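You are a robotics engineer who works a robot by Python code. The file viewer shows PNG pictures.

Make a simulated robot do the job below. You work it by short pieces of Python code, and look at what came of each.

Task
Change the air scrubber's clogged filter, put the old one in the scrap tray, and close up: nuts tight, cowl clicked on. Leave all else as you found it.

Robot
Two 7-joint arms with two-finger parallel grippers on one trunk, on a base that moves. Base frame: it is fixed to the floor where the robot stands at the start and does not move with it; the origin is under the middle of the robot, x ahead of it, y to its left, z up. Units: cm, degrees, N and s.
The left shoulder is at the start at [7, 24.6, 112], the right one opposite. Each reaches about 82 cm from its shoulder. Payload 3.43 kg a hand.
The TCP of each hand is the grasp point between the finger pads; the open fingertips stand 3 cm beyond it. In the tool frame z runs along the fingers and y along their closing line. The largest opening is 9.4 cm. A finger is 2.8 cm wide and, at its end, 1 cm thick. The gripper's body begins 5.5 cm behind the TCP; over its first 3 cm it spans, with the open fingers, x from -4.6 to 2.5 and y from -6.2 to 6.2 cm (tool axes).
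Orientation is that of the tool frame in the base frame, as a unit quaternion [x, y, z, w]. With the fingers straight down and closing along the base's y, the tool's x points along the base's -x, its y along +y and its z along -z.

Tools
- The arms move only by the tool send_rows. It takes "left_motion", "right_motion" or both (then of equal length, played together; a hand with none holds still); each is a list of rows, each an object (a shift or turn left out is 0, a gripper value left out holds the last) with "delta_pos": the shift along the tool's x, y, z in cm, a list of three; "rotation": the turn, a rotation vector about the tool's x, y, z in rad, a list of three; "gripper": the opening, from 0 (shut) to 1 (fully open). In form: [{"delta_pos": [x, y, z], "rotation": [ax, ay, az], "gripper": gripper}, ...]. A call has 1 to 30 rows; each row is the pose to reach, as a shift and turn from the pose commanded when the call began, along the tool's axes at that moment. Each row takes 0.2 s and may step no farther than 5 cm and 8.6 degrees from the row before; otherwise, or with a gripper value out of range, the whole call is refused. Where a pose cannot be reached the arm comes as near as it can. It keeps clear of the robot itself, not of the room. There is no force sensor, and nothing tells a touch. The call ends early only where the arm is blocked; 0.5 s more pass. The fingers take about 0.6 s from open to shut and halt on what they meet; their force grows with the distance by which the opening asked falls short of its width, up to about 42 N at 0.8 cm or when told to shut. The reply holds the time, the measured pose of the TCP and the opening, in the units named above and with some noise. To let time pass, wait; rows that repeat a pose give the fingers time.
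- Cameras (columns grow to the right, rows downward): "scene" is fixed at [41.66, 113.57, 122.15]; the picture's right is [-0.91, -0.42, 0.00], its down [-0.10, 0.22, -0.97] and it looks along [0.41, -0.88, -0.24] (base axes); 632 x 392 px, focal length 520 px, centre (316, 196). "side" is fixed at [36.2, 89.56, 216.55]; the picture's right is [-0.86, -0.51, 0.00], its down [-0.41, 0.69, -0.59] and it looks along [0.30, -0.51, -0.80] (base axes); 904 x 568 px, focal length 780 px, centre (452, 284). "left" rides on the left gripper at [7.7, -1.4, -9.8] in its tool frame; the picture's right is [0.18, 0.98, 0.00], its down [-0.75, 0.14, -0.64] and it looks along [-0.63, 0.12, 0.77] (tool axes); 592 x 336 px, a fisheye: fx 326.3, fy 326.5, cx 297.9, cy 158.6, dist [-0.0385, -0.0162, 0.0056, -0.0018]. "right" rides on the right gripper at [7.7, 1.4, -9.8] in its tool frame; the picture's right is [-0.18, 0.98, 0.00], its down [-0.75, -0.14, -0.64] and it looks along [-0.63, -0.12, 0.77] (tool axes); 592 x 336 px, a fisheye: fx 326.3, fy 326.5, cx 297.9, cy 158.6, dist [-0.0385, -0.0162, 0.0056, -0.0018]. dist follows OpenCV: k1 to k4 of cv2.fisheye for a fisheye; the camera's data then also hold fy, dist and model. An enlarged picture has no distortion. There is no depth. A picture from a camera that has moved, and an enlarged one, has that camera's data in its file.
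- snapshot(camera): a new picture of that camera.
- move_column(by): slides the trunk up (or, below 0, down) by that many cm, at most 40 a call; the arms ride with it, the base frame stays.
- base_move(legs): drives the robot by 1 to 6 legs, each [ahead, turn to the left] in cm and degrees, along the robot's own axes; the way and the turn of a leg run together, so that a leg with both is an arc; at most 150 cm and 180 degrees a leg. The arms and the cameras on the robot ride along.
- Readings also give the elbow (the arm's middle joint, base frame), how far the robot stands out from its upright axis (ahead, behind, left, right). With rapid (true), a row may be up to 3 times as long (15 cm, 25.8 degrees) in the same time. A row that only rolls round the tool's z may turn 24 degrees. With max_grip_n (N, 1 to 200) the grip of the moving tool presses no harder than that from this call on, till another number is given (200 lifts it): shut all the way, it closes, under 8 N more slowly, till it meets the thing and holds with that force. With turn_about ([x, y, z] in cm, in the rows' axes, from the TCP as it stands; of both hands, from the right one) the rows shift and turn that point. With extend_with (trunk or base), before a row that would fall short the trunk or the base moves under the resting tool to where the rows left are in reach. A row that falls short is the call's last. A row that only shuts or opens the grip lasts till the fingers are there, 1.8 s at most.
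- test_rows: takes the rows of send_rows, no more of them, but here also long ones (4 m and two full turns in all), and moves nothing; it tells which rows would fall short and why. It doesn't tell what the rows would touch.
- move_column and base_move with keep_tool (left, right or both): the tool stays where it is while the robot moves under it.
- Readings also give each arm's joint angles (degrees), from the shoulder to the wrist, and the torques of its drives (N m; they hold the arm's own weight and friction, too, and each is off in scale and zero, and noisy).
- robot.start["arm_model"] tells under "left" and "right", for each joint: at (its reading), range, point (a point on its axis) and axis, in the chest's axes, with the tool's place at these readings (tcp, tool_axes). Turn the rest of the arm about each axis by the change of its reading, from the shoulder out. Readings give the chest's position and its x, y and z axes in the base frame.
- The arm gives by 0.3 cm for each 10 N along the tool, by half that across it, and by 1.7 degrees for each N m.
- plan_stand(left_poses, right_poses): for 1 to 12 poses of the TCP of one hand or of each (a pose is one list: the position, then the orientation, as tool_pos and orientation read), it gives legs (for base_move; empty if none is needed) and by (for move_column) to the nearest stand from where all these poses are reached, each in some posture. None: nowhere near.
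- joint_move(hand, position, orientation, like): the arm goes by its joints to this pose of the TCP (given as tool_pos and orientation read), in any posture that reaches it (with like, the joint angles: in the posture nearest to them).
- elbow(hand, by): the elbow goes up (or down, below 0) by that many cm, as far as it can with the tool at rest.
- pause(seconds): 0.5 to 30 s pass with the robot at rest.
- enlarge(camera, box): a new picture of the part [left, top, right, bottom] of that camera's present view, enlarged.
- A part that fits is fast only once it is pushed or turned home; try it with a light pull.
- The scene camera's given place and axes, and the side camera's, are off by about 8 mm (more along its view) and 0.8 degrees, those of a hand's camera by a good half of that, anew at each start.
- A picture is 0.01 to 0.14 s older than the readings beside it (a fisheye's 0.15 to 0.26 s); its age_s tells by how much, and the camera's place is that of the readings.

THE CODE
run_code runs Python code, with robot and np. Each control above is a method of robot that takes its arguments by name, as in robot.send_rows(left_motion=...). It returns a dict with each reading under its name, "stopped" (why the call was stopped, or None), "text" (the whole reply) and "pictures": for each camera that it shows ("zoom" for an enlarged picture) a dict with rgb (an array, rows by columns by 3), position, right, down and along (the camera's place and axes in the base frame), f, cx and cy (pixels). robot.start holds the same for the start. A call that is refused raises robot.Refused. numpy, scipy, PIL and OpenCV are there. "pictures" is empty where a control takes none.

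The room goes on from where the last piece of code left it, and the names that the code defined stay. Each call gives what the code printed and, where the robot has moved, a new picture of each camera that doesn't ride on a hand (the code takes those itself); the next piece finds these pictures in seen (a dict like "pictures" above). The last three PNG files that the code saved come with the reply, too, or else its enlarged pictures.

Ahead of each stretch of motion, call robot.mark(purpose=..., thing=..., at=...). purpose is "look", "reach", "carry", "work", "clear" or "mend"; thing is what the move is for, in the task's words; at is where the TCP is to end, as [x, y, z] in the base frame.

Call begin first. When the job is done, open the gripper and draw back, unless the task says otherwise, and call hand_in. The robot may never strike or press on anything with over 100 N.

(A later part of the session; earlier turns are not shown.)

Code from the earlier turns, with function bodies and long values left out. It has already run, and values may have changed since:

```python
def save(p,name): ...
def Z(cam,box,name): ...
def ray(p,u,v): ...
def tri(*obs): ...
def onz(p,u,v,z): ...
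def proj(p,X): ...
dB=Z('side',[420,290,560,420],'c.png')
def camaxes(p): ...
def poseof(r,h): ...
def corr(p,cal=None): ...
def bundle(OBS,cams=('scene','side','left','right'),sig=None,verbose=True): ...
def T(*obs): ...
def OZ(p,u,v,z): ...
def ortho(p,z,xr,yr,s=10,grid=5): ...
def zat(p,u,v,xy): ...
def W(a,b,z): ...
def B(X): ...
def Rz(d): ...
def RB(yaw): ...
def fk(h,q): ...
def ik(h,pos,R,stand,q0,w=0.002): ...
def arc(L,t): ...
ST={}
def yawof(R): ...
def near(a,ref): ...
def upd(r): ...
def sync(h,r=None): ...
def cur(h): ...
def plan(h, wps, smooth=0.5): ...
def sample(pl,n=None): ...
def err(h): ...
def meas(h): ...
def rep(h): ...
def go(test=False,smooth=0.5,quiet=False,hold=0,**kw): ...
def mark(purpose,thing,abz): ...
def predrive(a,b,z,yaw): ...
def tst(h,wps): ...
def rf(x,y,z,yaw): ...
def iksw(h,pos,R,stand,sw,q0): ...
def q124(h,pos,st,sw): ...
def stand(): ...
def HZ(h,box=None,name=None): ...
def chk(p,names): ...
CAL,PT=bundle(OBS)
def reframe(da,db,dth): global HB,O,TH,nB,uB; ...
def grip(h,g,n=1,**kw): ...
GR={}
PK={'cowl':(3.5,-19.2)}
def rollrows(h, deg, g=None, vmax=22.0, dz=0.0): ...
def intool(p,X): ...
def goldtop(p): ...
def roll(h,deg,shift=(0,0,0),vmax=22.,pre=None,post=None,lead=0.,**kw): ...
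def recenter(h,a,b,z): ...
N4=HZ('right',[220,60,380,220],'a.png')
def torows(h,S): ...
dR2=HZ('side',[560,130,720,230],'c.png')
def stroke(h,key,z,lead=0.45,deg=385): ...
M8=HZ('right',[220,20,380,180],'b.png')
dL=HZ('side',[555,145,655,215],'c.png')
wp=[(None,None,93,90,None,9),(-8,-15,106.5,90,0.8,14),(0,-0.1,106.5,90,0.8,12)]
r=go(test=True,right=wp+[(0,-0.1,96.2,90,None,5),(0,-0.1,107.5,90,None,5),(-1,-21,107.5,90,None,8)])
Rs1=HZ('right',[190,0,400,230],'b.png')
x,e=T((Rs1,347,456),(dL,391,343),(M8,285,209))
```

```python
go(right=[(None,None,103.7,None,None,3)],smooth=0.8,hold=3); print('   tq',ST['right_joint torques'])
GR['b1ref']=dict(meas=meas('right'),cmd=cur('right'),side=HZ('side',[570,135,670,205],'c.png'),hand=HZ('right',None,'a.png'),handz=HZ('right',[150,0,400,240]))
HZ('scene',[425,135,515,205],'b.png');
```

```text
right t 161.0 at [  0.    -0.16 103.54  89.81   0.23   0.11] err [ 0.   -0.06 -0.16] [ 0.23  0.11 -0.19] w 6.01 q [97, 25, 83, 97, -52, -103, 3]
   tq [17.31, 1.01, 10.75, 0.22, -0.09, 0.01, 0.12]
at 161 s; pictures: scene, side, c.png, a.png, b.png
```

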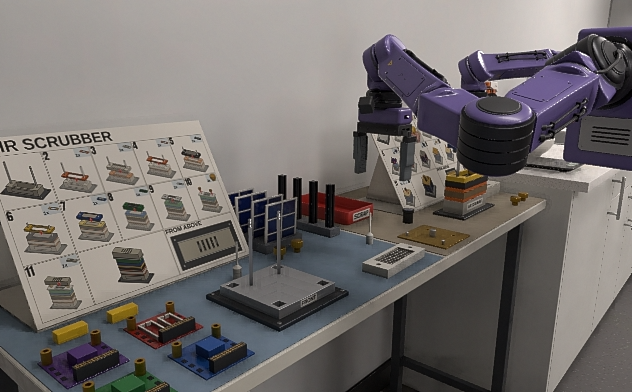

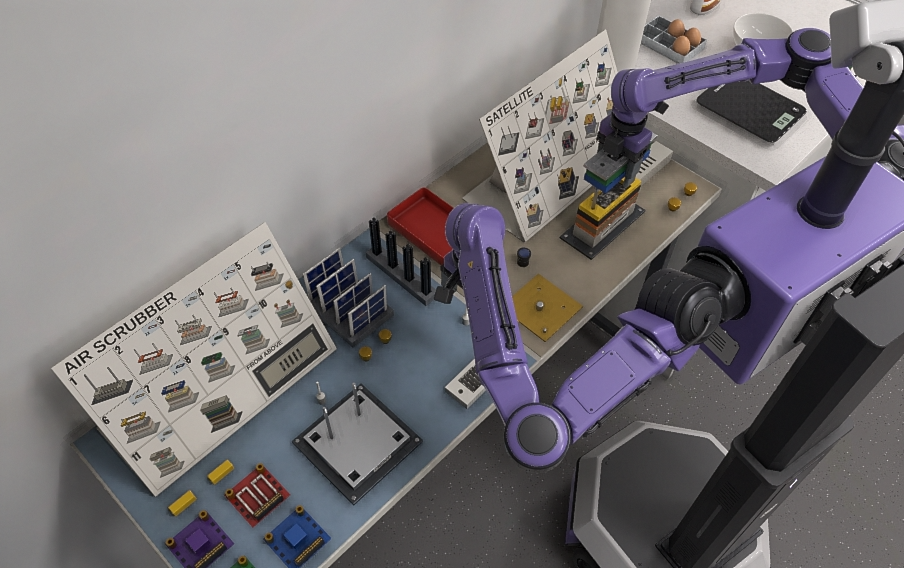

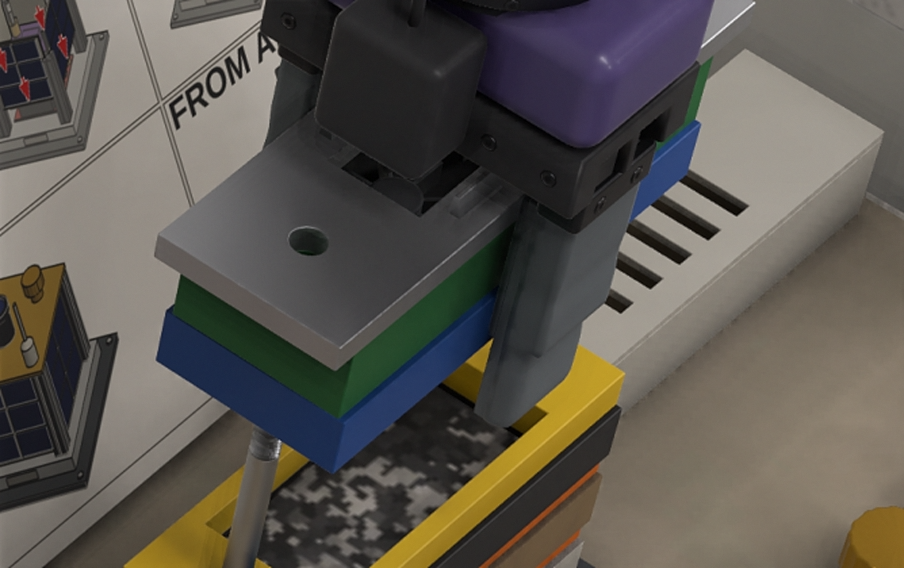

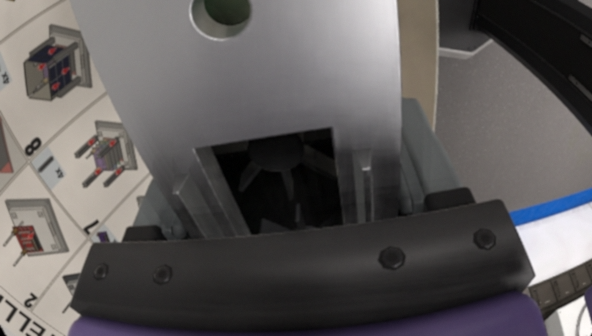

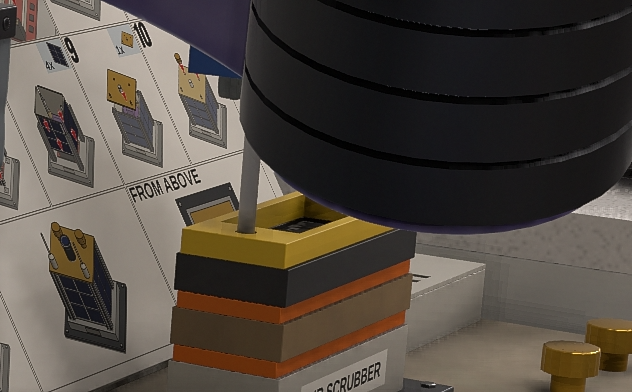

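```python
print('cowl top corners',B(OZ(dR2,543,65,88.3)),B(OZ(dR2,638,121,88.3)))
wp=[(0,-3,104.3,90,None,5),(3.4,-19.3,104.3,90,None,8),(3.4,-19.3,91,90,None,8),(3.4,-19.3,89.8,90,None,3)]
r=go(test=True,right=wp)
if 'every row' in r['text']:
    mark('carry','top plate, green and blue layers',(3.4,-19.3,89.2))
    go(right=wp,smooth=0.9,hold=1); print('   tq',ST['right_joint torques'])
HZ('right',None,'a.png'); HZ('side',[600,110,700,180],'c.png');
```

```text
cowl top corners [  6.063 -27.977  88.3  ] [  1.198 -27.982  88.3  ]
27 rows; every row is in reach
right t 167.2 at [  3.43 -19.2   89.65  89.81   0.23   0.11] err [ 0.03  0.1  -0.15] [ 0.23  0.11 -0.19] w 6.01 q [79, 43, 83, 86, -71, -90, -30]
   tq [17.91, 1.31, 10.34, 2.07, -0.16, 0.09, 0.09]
at 167 s; pictures: scene, side, a.png, c.png
```

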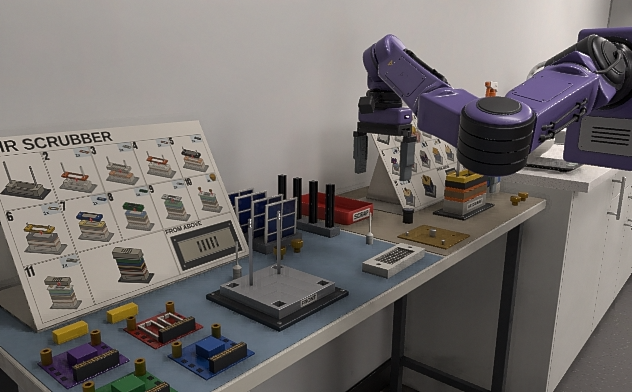

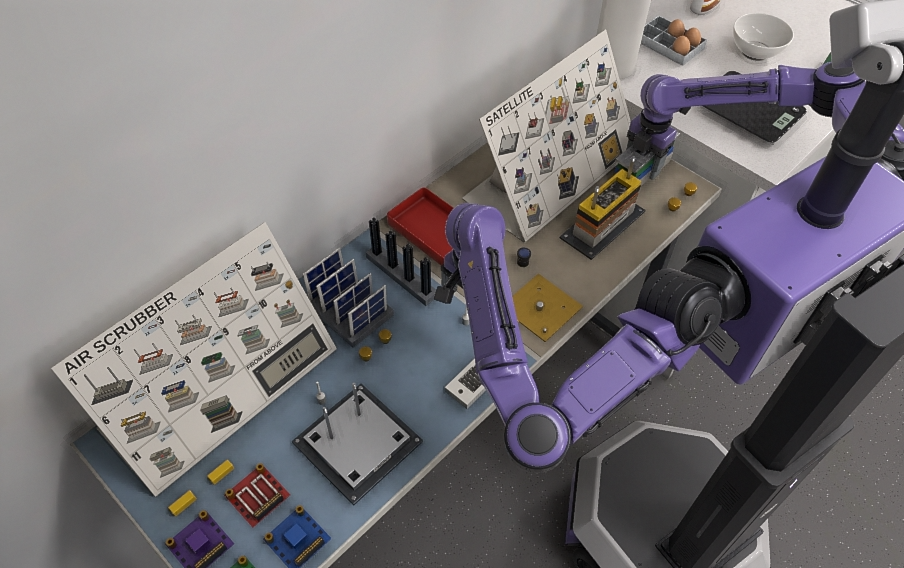

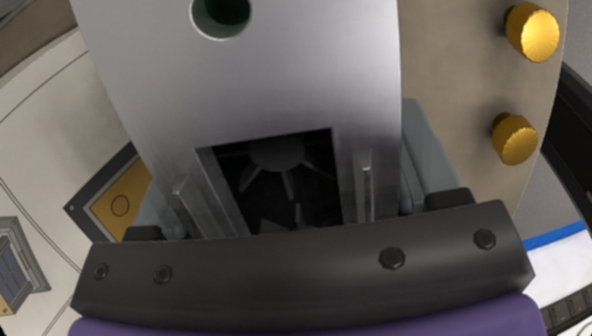

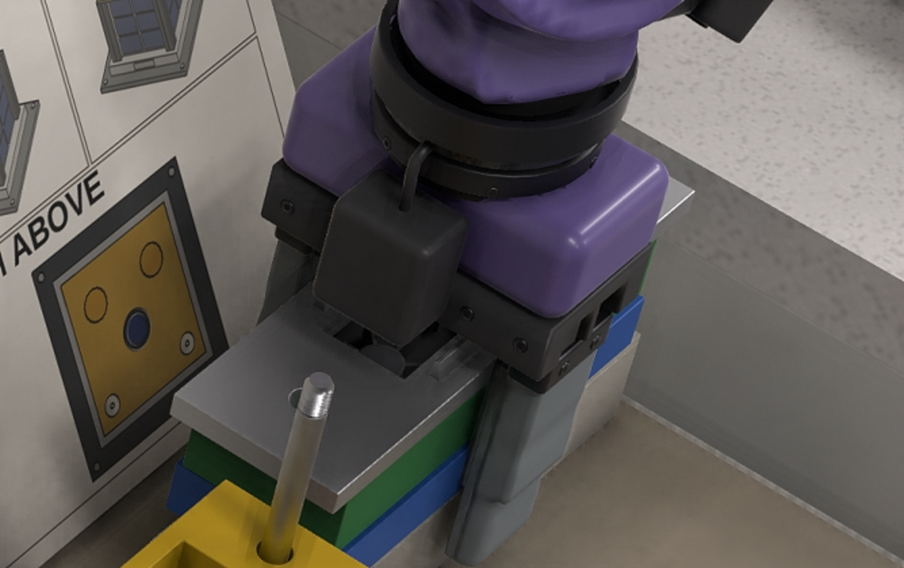

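```python
go(right=[(None,None,89.15,None,None,1.0)],smooth=0.3,hold=1); print('   tq',ST['right_joint torques'])
HZ('right',None,'a.png'); HZ('side',[600,110,700,180],'c.png');
```

```text
right t 168.4 at [  3.49 -19.2   89.34  89.81   0.25  -0.05] err [0.09 0.1  0.19] [ 0.25 -0.05 -0.19] w 6.01 q [79, 42, 83, 86, -71, -89, -30]
   tq [15.39, 2.48, 7.76, 2.25, -0.06, -0.16, 0.14]
at 168 s; pictures: scene, side, a.png, c.png
```

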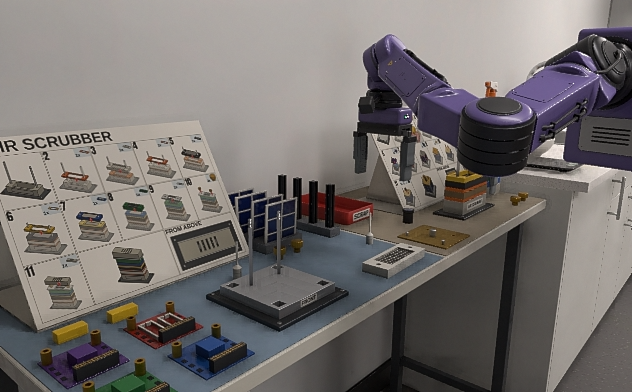

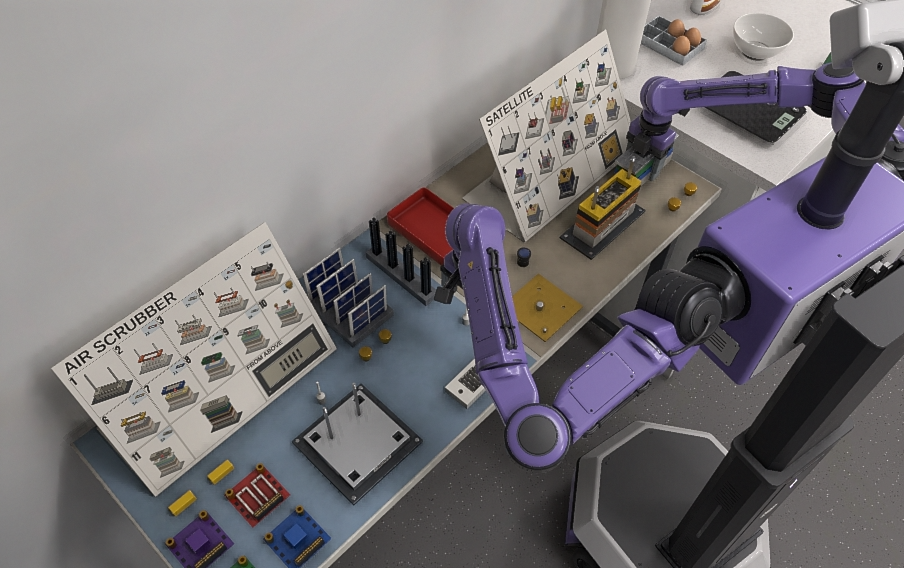

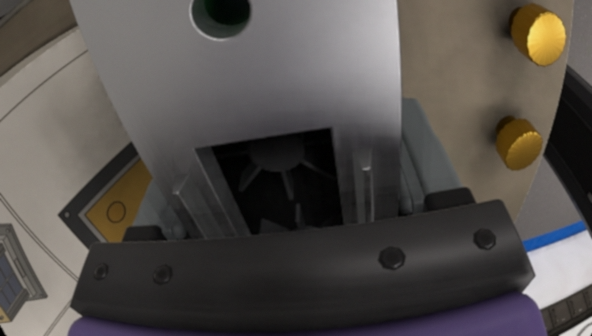

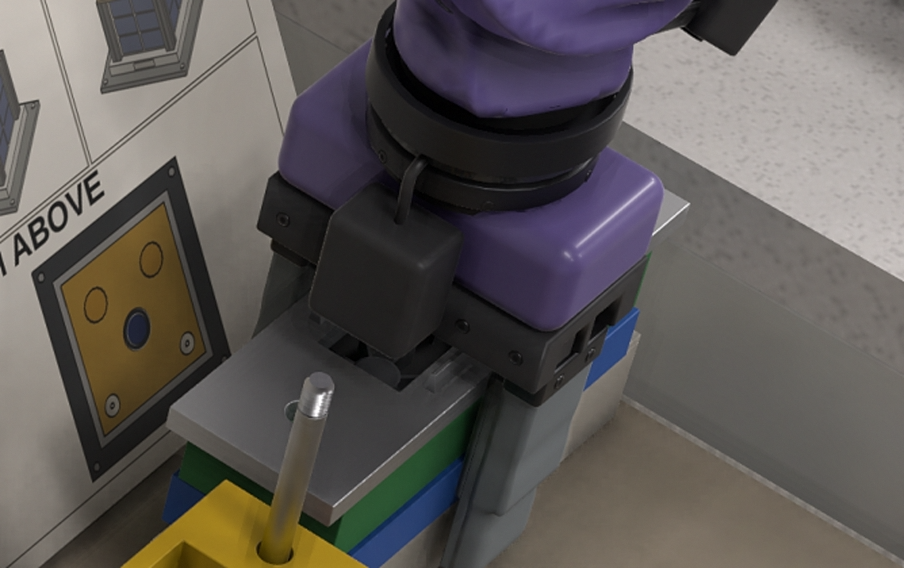

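```python
PK['b1']=dict(meas=meas('right'),cmd=cur('right'))
mark('clear','top plate, green and blue layers',(3.4,-19.3,99))
go(right=[(None,None,89.3,None,0.8,1)],smooth=0.3,hold=1)
PK['b1']['open']=meas('right'); PK['b1']['hand']=HZ('right',None,'a.png')
wp=[(None,None,99,90,None,8),(0,-13,100.5,90,None,12),(0,-0.1,100.5,90,None,12),(0,-0.1,96.1,90,None,5)]
r=go(test=True,right=wp)
if 'every row' in r['text']:
    mark('reach','black and yellow layers',(0,-0.1,96))
    go(right=wp,smooth=0.6,hold=2)
Rk0=HZ('right',None,'b.png'); dK0=HZ('side',[560,120,720,230],'c.png');
```

```text
right t 170.0 at [  3.42 -19.13  89.18  89.81   0.23   0.11] err [ 0.02  0.17 -0.12] [ 0.23  0.11 -0.19] w 7.51 q [79, 42, 83, 86, -71, -89, -30]
22 rows; every row is in reach
right t 174.9 at [-0.06 -0.03 96.13 89.81  0.23  0.11] err [-0.06  0.07  0.03] [ 0.23  0.11 -0.19] w 7.51 q [88, 24, 81, 96, -63, -97, 0]
at 175 s; pictures: scene, side, a.png, b.png, c.png
```

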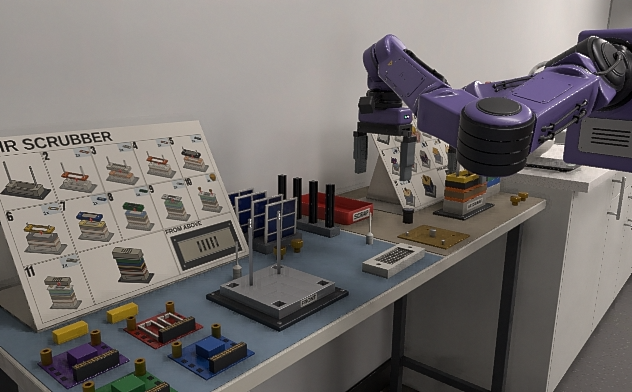

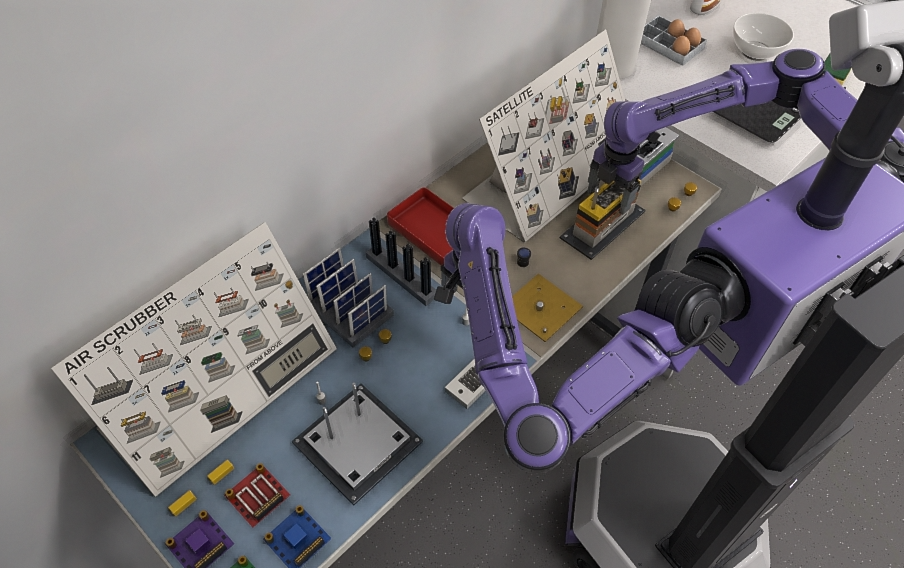

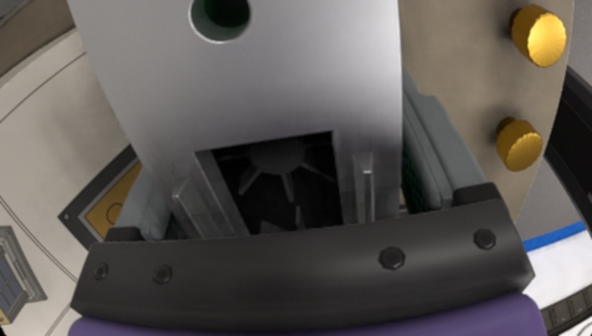

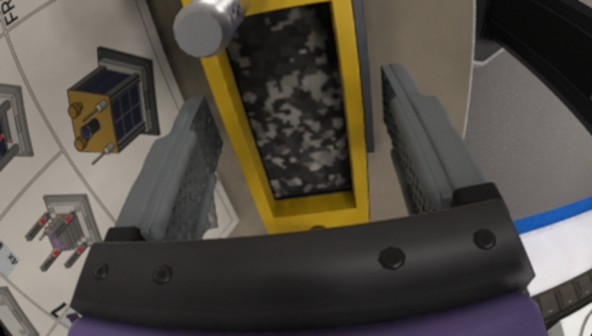

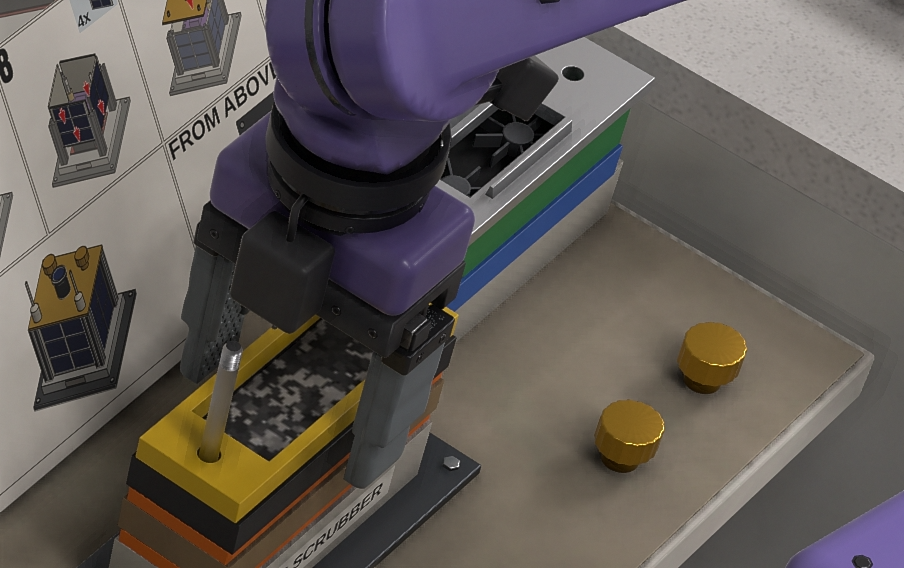

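```python
grip('right',0,n=2,max_grip_n=42)
GR['b2']=dict(meas=meas('right'),cmd=cur('right'),hand=HZ('right',None))
mark('work','black and yellow layers',(0,-0.1,106.5))
go(right=[(None,None,97.6,None,None,1.5)],hold=0); print('   tq',ST['right_joint torques'])
HZ('scene',[425,155,515,225],'b.png')
if abs(ST['right_width']-5.55)<0.2 and err('right')[0][2]>-0.35:
    go(right=[(None,None,106.5,None,None,3.5)],smooth=0.8,hold=3); print('   tq',ST['right_joint torques'])
GR['b2ref']=dict(meas=meas('right'),cmd=cur('right'),side=HZ('side',[570,135,670,205],'c.png'),hand=HZ('right',None,'a.png'),handz=HZ('right',[150,0,400,240]))
```

```text
right t 175.9 at [-0.09 -0.03 96.13 89.81  0.23  0.11] err [-0.09  0.07  0.03] [ 0.23  0.11 -0.19] w 5.51 q [88, 24, 81, 96, -63, -97, 0]
   tq [15.75, 0.79, 9.43, 1.45, -0.15, 0.09, 0.09]
right t 178.0 at [-0.02 -0.11 97.59 89.81  0.23  0.11] err [-0.02 -0.01 -0.01] [ 0.23  0.11 -0.19] w 5.51 q [90, 24, 81, 97, -61, -98, 1]
   tq [17.06, 1.83, 9.68, 1.29, -0.21, -0.17, 0.14]
right t 182.1 at [  0.03  -0.12 106.5   89.81   0.23   0.11] err [ 0.03 -0.02  0.  ] [ 0.23  0.11 -0.19] w 5.51 q [100, 25, 85, 97, -48, -106, 4]
   tq [16.42, 1.26, 9.8, 0.01, -0.1, 0.05, 0.09]
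at 182 s; pictures: scene, side, b.png, c.png, a.png
```

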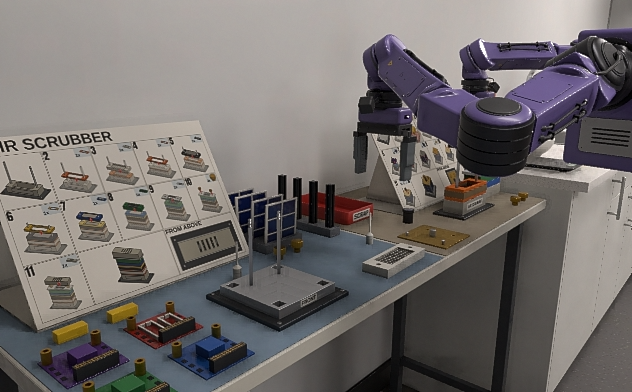

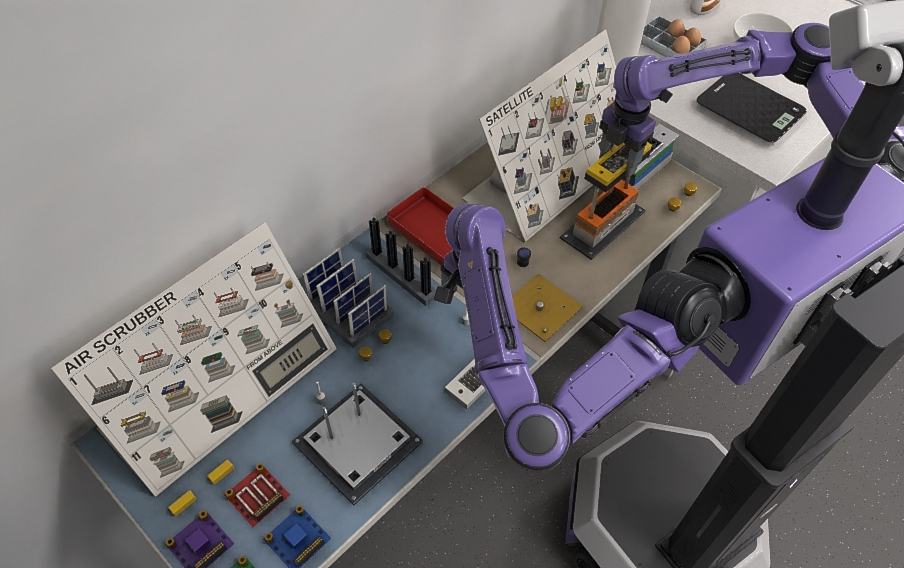

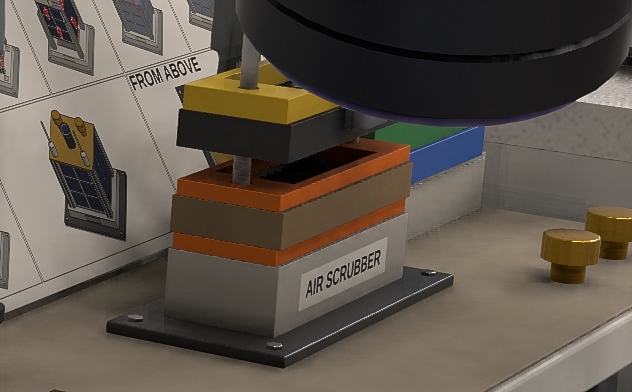

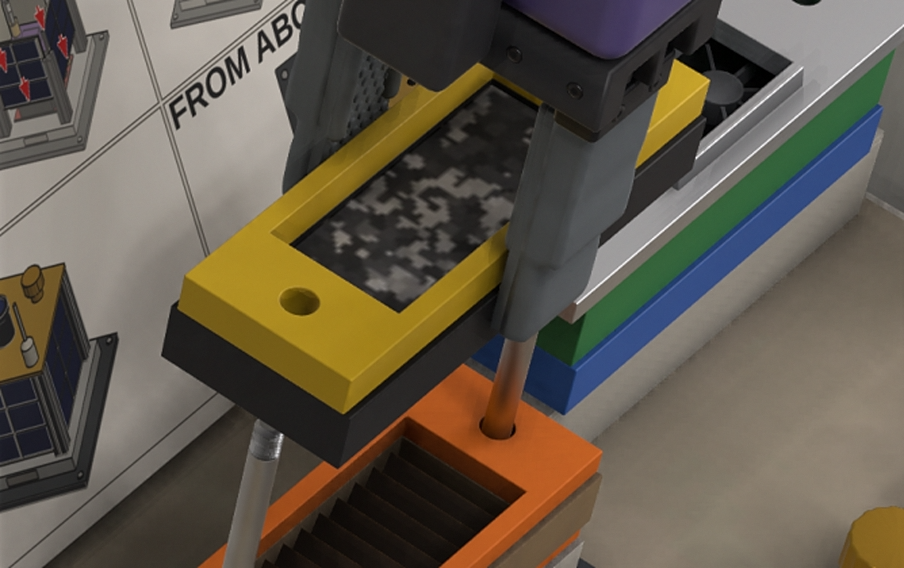

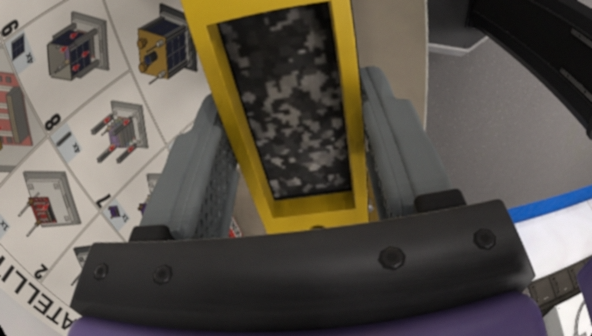

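```python
sync('left'); print(cur('left'))
wr=[(0,-3,107,90,None,5),(0,-22,107,90,None,8)]
wl=[(-2,35,107,-90,0.8,12),(0,1.2,106.5,-90,0.75,13)]
r=go(test=True,right=wr,left=wl); r2=go(test=True,left=[(-2,35,107,-90,0.8,15),(0,1.2,106.5,-90,0.75,15),(0,1.2,93,-90,0.75,10)])
if 'every row' in r['text']:
    mark('reach','upper gasket (right hand holds black and yellow layers aside)',(0,1.2,106.5))
    go(right=wr,left=wl,smooth=0.9,hold=3); print(B(ST['left_elbow']))
Lg0=HZ('left',None,'a.png'); Lg0z=HZ('left',[170,0,400,240],'b.png'); HZ('right',None,'c.png');
```

```text
[ -2.64   46.775 104.87  -90.853   1.   ]
21 rows; every row is in reach
25 rows; left hand would fall short: row 15, 16, 17, 18, 19, 20, 21, 22, 23, 24, 25 (row 15: the arm would meet the other arm; short by 2.2 cm and 0.0 degrees; the last pose is in reach with the trunk moved by -40.0 cm; with extend_with the robot looks for a place from which the rows are in reach)
right t 187.4 at [  0.11 -22.07 106.86  89.81   0.23   0.11] err [ 0.11 -0.07 -0.14] [ 0.23  0.11 -0.19] w 5.51 q [98, 54, 86, 99, -48, -112, -20]
left t 187.4 at [ -0.17   1.24 106.63 -89.87   0.07   0.09] err [-0.17  0.04  0.13] [0.07 0.09 0.13] w 7.08 q [122, 9, 61, 91, -33, -82, 13]
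[ -8.326  31.974 135.95 ]
at 187 s; pictures: scene, side, a.png, b.png, c.png
```

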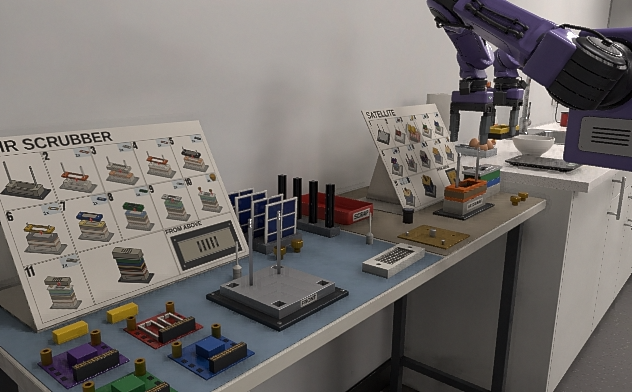

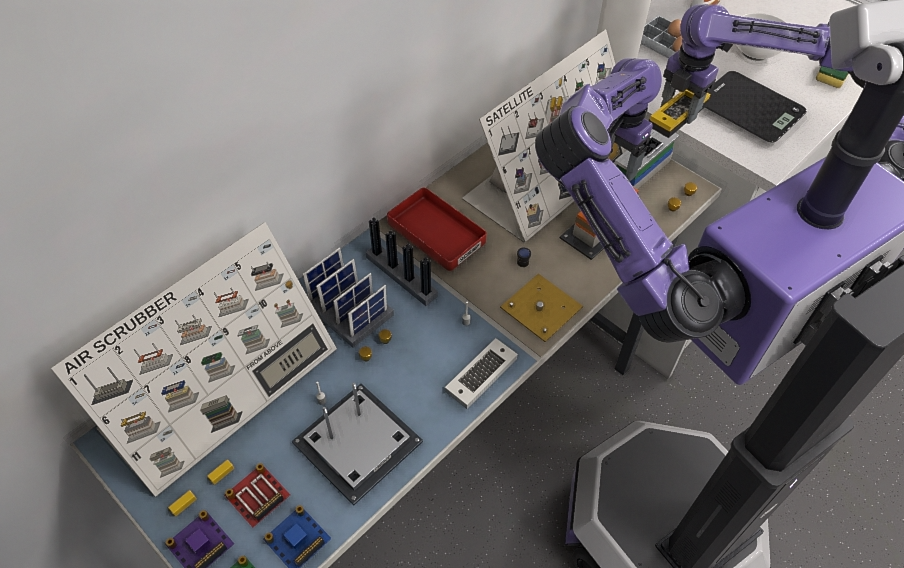

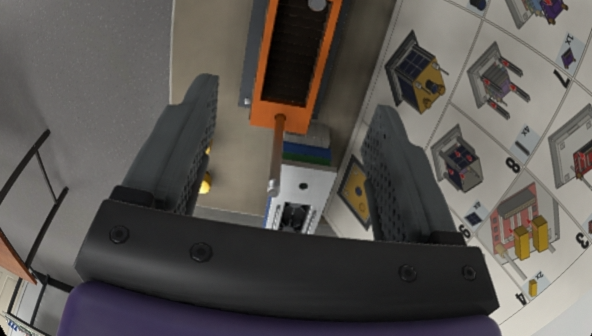

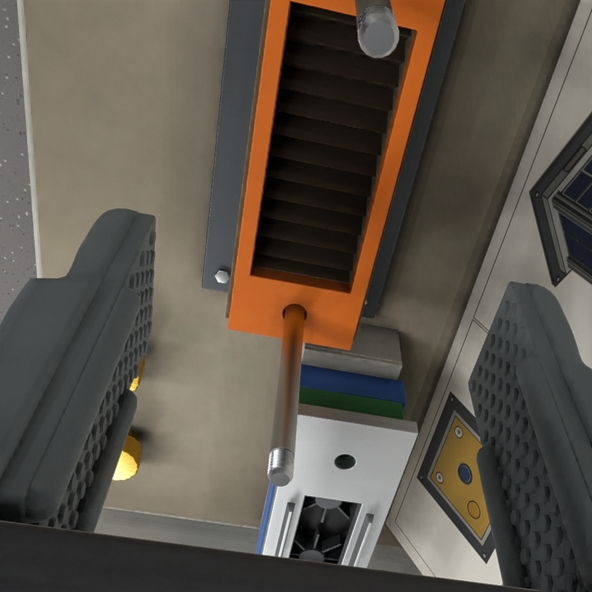

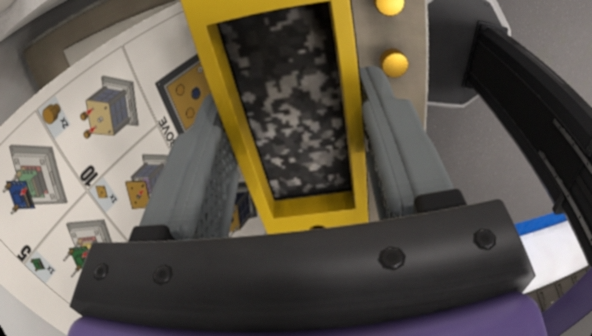

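```python
print('rod tips',B(OZ(Lg0z,379,38,101.88)),B(OZ(Lg0z,280,478,101.88)))
print('hole',B(OZ(Lg0z,294,312,92.55)),'corners',B(OZ(Lg0z,229,329,92.55)),B(OZ(Lg0z,352,349,92.55)))
print('window',[B(OZ(Lg0z,*uv,92.55)).round(2) for uv in [(291,2),(417,30),(351,293),(251,275)]])
print('bolt',B(OZ(Lg0z,222,276,86.05)),B(PT['boltFR']))
def toolpt(p,u,v,tz):
    o,d=ray(corr(p),u,v); o=intool(p,o); d=p['Rt'].T@d; return (o+d*(tz-o[2])/d[2]).round(2)
print('tips',toolpt(Lg0z,156,215,3),toolpt(Lg0z,511,283,3))
print('right tips',toolpt(N4,78,116,3),toolpt(N4,454,51,3))
sG=HZ('scene',[425,135,515,205],'a.png'); sG2=HZ('scene',[425,165,515,225],'b.png')
print('tip L',B(T((sG,0,0),(Lg0z,379,38))[0]) if 0 else proj(corr(sG),[W(0,6.1,101.88),W(0,-6.3,101.88),W(-2.6,7.3,92.55),W(-2.8,7.5,91.75),W(-2.8,7.5,90)]))
```

```text
rod tips [ -0.186   6.18  101.88 ] [ -0.166  -6.054 101.88 ]
hole [-0.199 -6.124 92.55 ] corners [-2.682 -7.49  92.55 ] [ 2.484 -7.409 92.55 ]
window [array([-2.15,  4.73, 92.55]), array([ 1.8 ,  4.77, 92.55]), array([ 1.85, -4.79, 92.55]), array([-2.12, -4.8 , 92.55])]
bolt [-3.662 -8.922 86.05 ] [-3.498 -9.005 86.052]
tips [ 1.32 -3.7   3.  ] [1.3  3.68 3.  ]
right tips [ 1.14 -2.4   3.  ] [1.16 2.18 3.  ]
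tip L [[257.137  98.396]
 [367.253  70.264]
 [282.963 308.773]
 [283.803 327.136]
 [280.764 364.084]]
at 187 s; pictures: a.png, b.png
```

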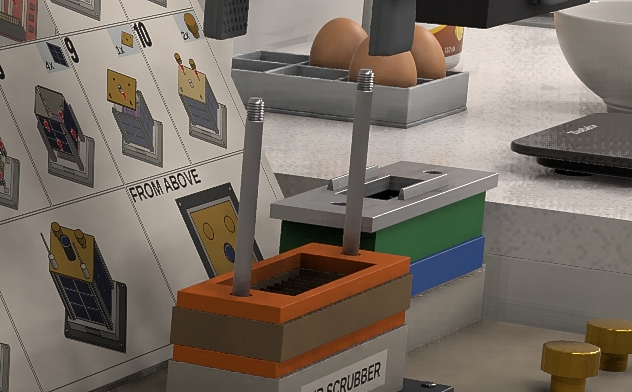

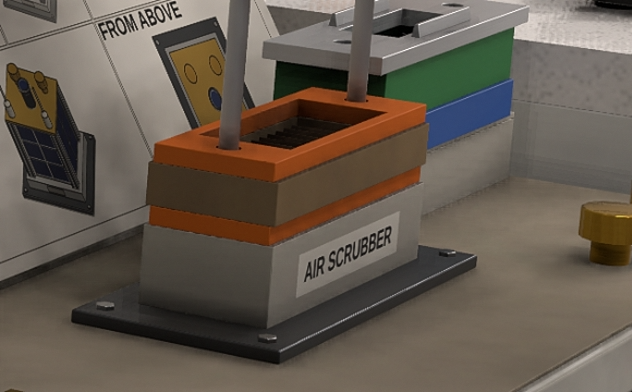

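```python
wl=[(0,1.2,96.5,-90,0.72,6),(0,1.2,94.95,-90,0.72,2.5)]
r=go(test=True,left=wl+[(0,1.2,93,-90,0.72,2.5)])
if 'every row' in r['text']:
    go(left=wl,smooth=0.6,hold=2); print('   tq',ST['left_joint torques'])
Lg1=HZ('left',None,'a.png'); sG3=HZ('scene',[435,160,505,205],'b.png'); HZ('scene',[420,110,530,210],'c.png')
w=ST['left_width']/2
print(proj(corr(sG3),[W(-w,2.6,91.95),W(-w-1,2.6,91.95),W(-w-1,-0.2,91.95),W(-2.6,2.6,91.75),W(-2.6,2.6,92.55)]))
```

```text
18 rows; every row is in reach
left t 190.9 at [ -0.05   1.1   95.19 -89.96  -0.05  -0.25] err [-0.05 -0.1   0.24] [-0.05 -0.25  0.04] w 6.78 q [111, 5, 54, 90, -47, -68, 12]
   tq [15.08, 2.48, 7.07, -2.76, 0.04, 0.03, 0.08]
[[354.566 260.176]
 [386.304 265.305]
 [423.917 250.097]
 [329.148 262.577]
 [331.346 236.872]]
at 191 s; pictures: scene, side, a.png, b.png, c.png
```

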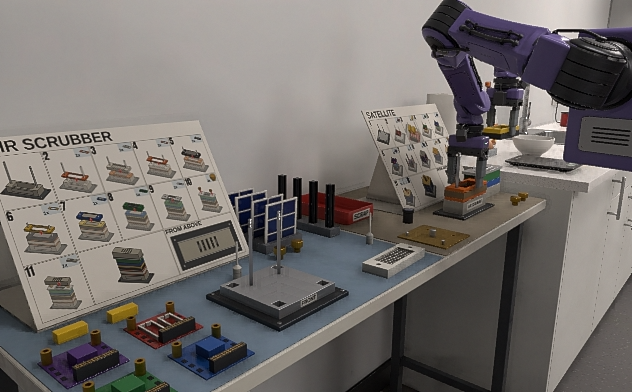

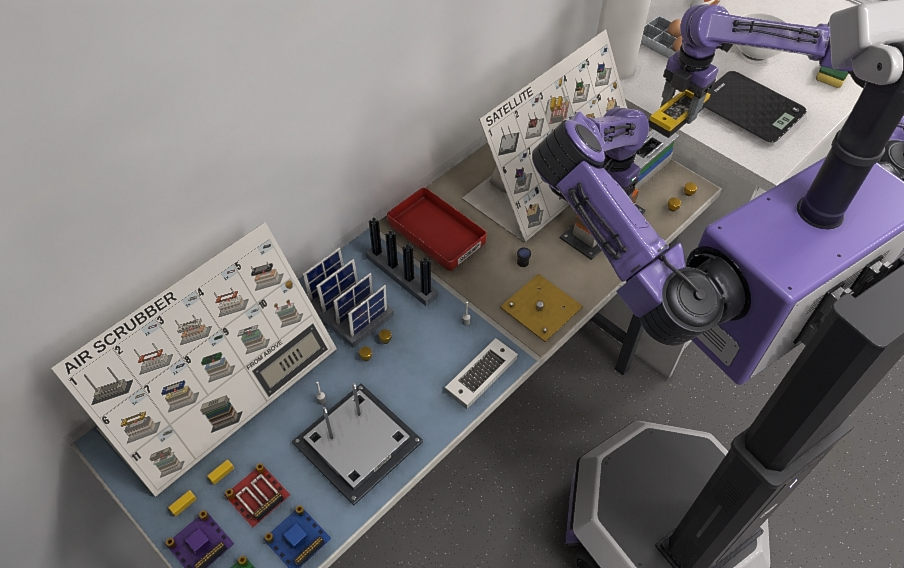

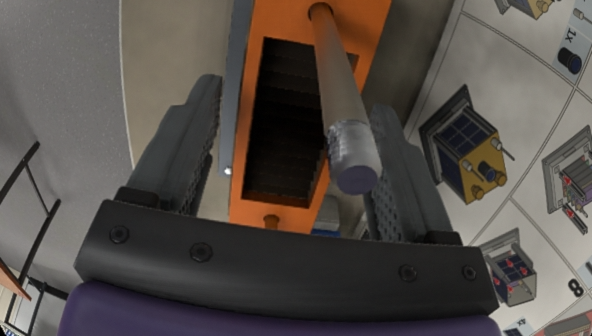

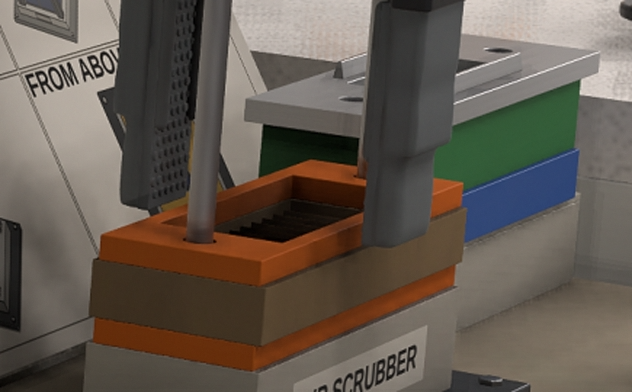

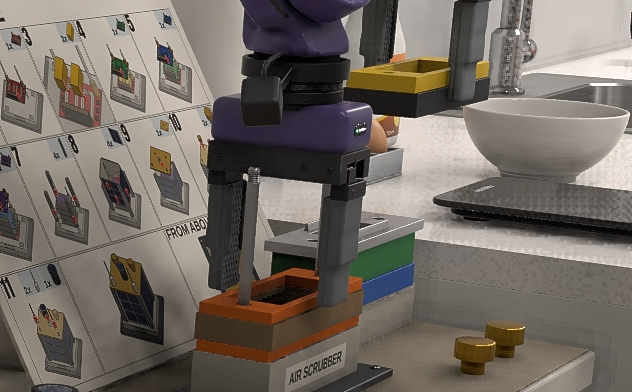

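```python
go(left=[(0,1.2,94.62,-90,0.68,1.5)],smooth=0.3,quiet=True)
grip('left',0,n=2,max_grip_n=30)
GR['gasket']=dict(meas=meas('left'),cmd=cur('left'),hand=HZ('left',None,'a.png'),handz=HZ('left',[200,0,420,240],'c.png'),scene=HZ('scene',[435,160,505,205],'b.png'))
```

```text
left t 193.6 at [ -0.07   1.01  94.81 -89.96  -0.09   0.07] err [-0.07 -0.19  0.19] [-0.09  0.07  0.04] w 5.07 q [109, 5, 55, 89, -48, -69, 12]
   tq [15.49, 2.23, 7.28, -2.36, -0.02, 0.1, 0.1]
at 194 s; pictures: scene, side, a.png, c.png, b.png
```

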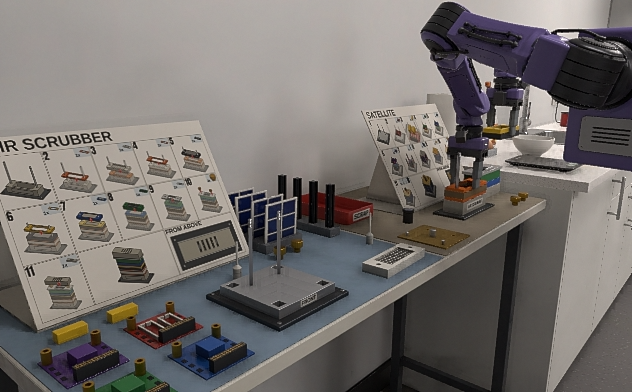

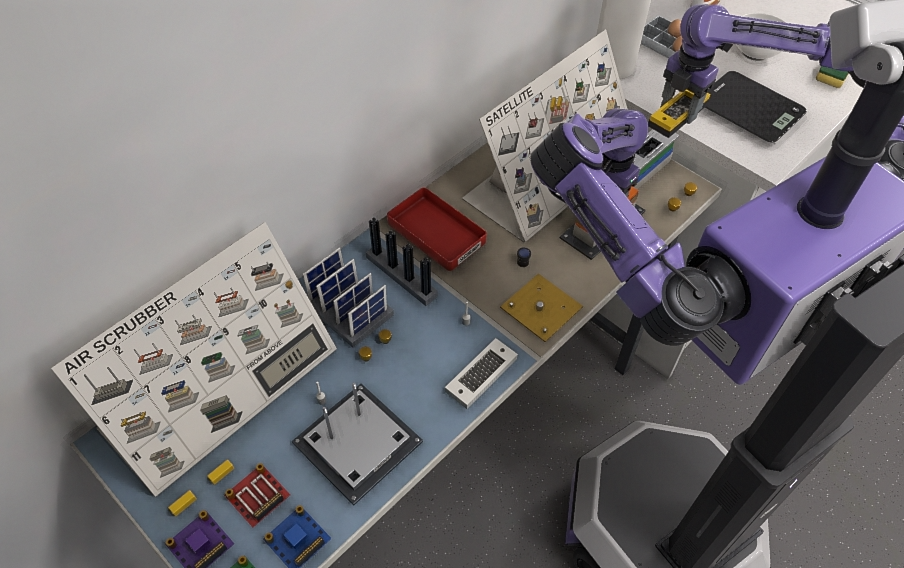

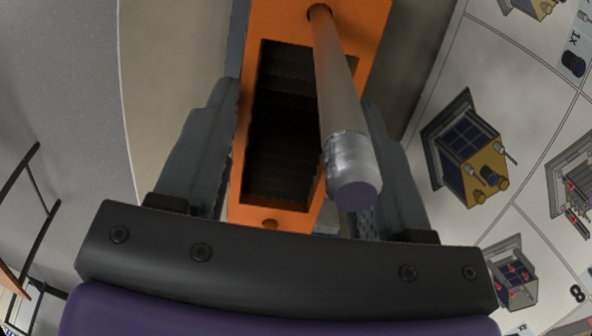

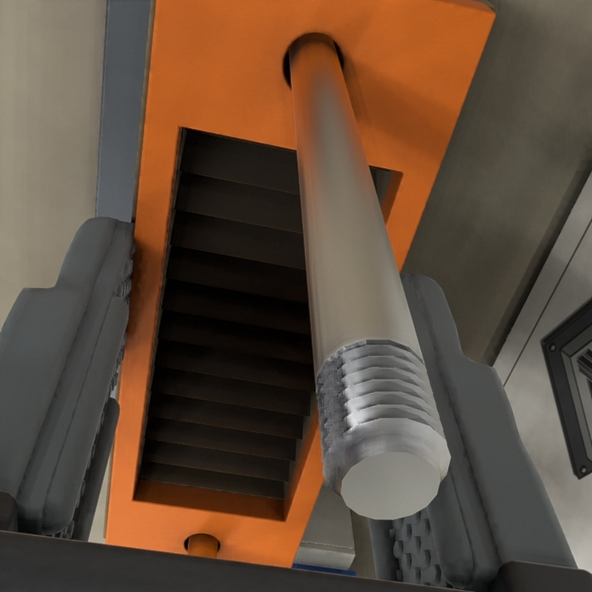

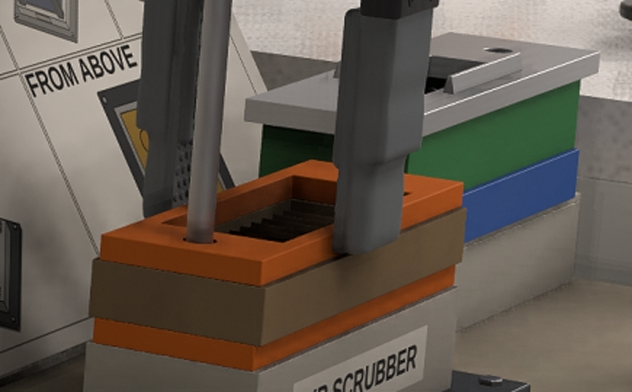

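```python
mark('work','upper gasket',(0,1.2,105.8))
go(left=[(None,None,96,None,None,2),(None,None,105.7,None,None,4.5)],smooth=0.7,hold=3); print('   tq',ST['left_joint torques'])
GR['gref']=dict(meas=meas('left'),cmd=cur('left'),hand=HZ('left',None,'a.png'),handz=HZ('left',[200,0,420,240],'c.png'),scene=HZ('scene',[435,125,505,170],'b.png'))
```

```text
left t 197.9 at [ -0.02   1.19 105.93 -89.96  -0.09   0.07] err [-0.02 -0.01  0.23] [-0.09  0.07  0.04] w 5.07 q [121, 9, 60, 91, -34, -81, 12]
   tq [15.1, 2.98, 7.49, -3.97, 0.02, 0.05, 0.1]
at 198 s; pictures: scene, side, a.png, c.png, b.png
```

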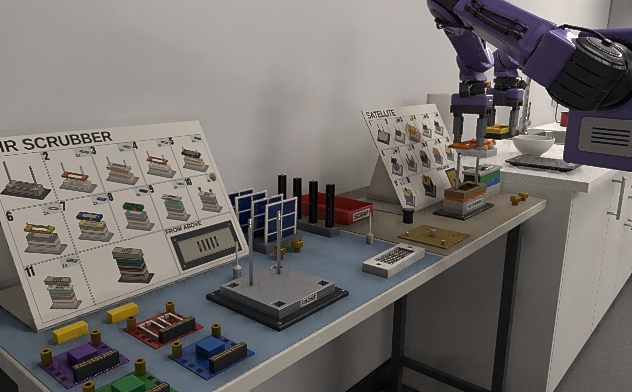

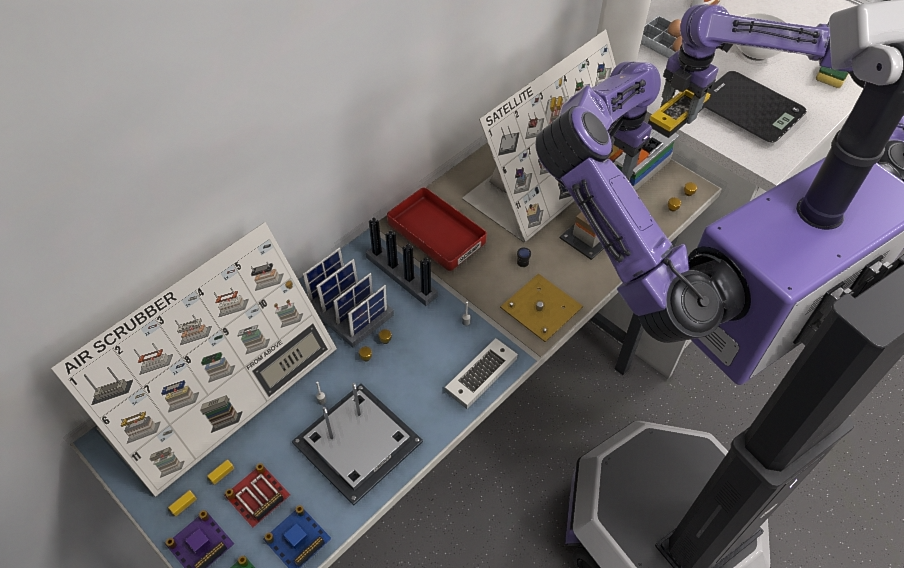

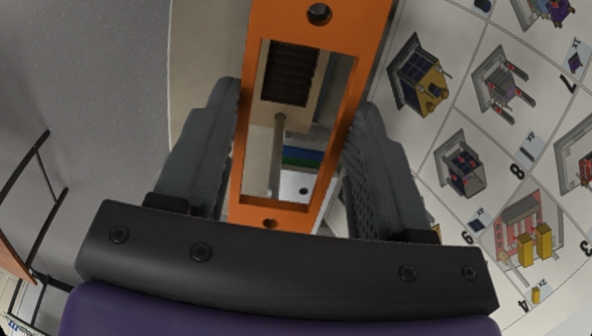

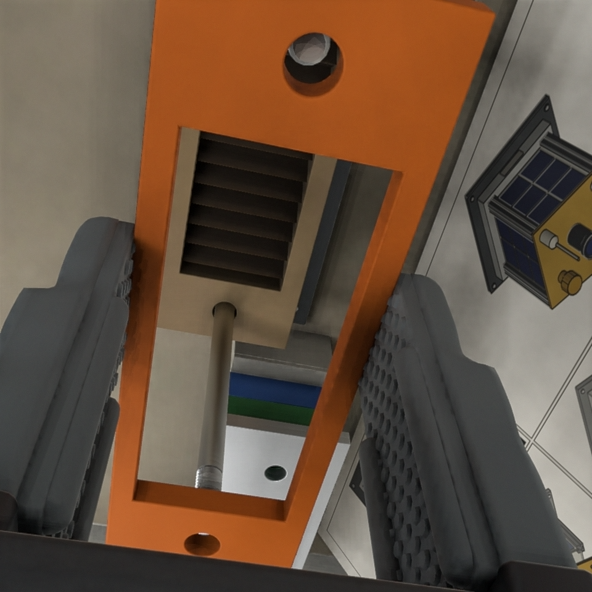

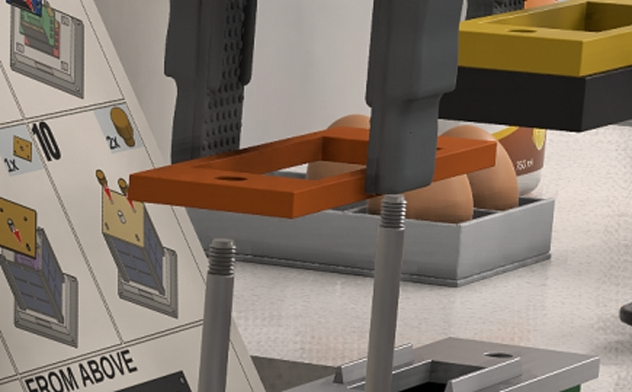

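```python
print('gold corner',B(OZ(dB,858,73,85.5)))
wl=[(-8.3,13.2,105.7,-90,None,11),(-8.3,13.2,89.5,-90,None,11),(-8.3,13.2,88.3,-90,None,3)]
r=go(test=True,left=wl)
if 'every row' in r['text']:
    mark('carry','upper gasket',(-8.3,13.2,88.1))
    go(left=wl,smooth=0.7); print('   tq',ST['left_joint torques'])
    go(left=[(None,None,87.85,None,None,1)],smooth=0.3,hold=1); print('   tq',ST['left_joint torques'])
HZ('left',None,'a.png'); HZ('scene',[435,190,515,245],'b.png');
```

```text
gold corner [-11.008  21.103  85.5  ]
19 rows; every row is in reach
left t 202.5 at [ -8.41  13.14  88.5  -89.96  -0.09   0.07] err [-0.11 -0.06  0.2 ] [-0.09  0.07  0.04] w 5.07 q [112, 20, 44, 120, -74, -55, 27]
   tq [12.15, 1.48, 6.22, -0.63, 0.09, 0.04, 0.07]
left t 203.7 at [ -8.27  13.16  88.13 -90.12   0.     0.  ] err [ 0.03 -0.04  0.28] [ 0.    0.   -0.12] w 5.07 q [111, 20, 43, 120, -75, -55, 27]
   tq [11.38, 0.06, 4.79, -0.05, 0.35, -0.17, 0.18]
at 204 s; pictures: scene, side, a.png, b.png
```

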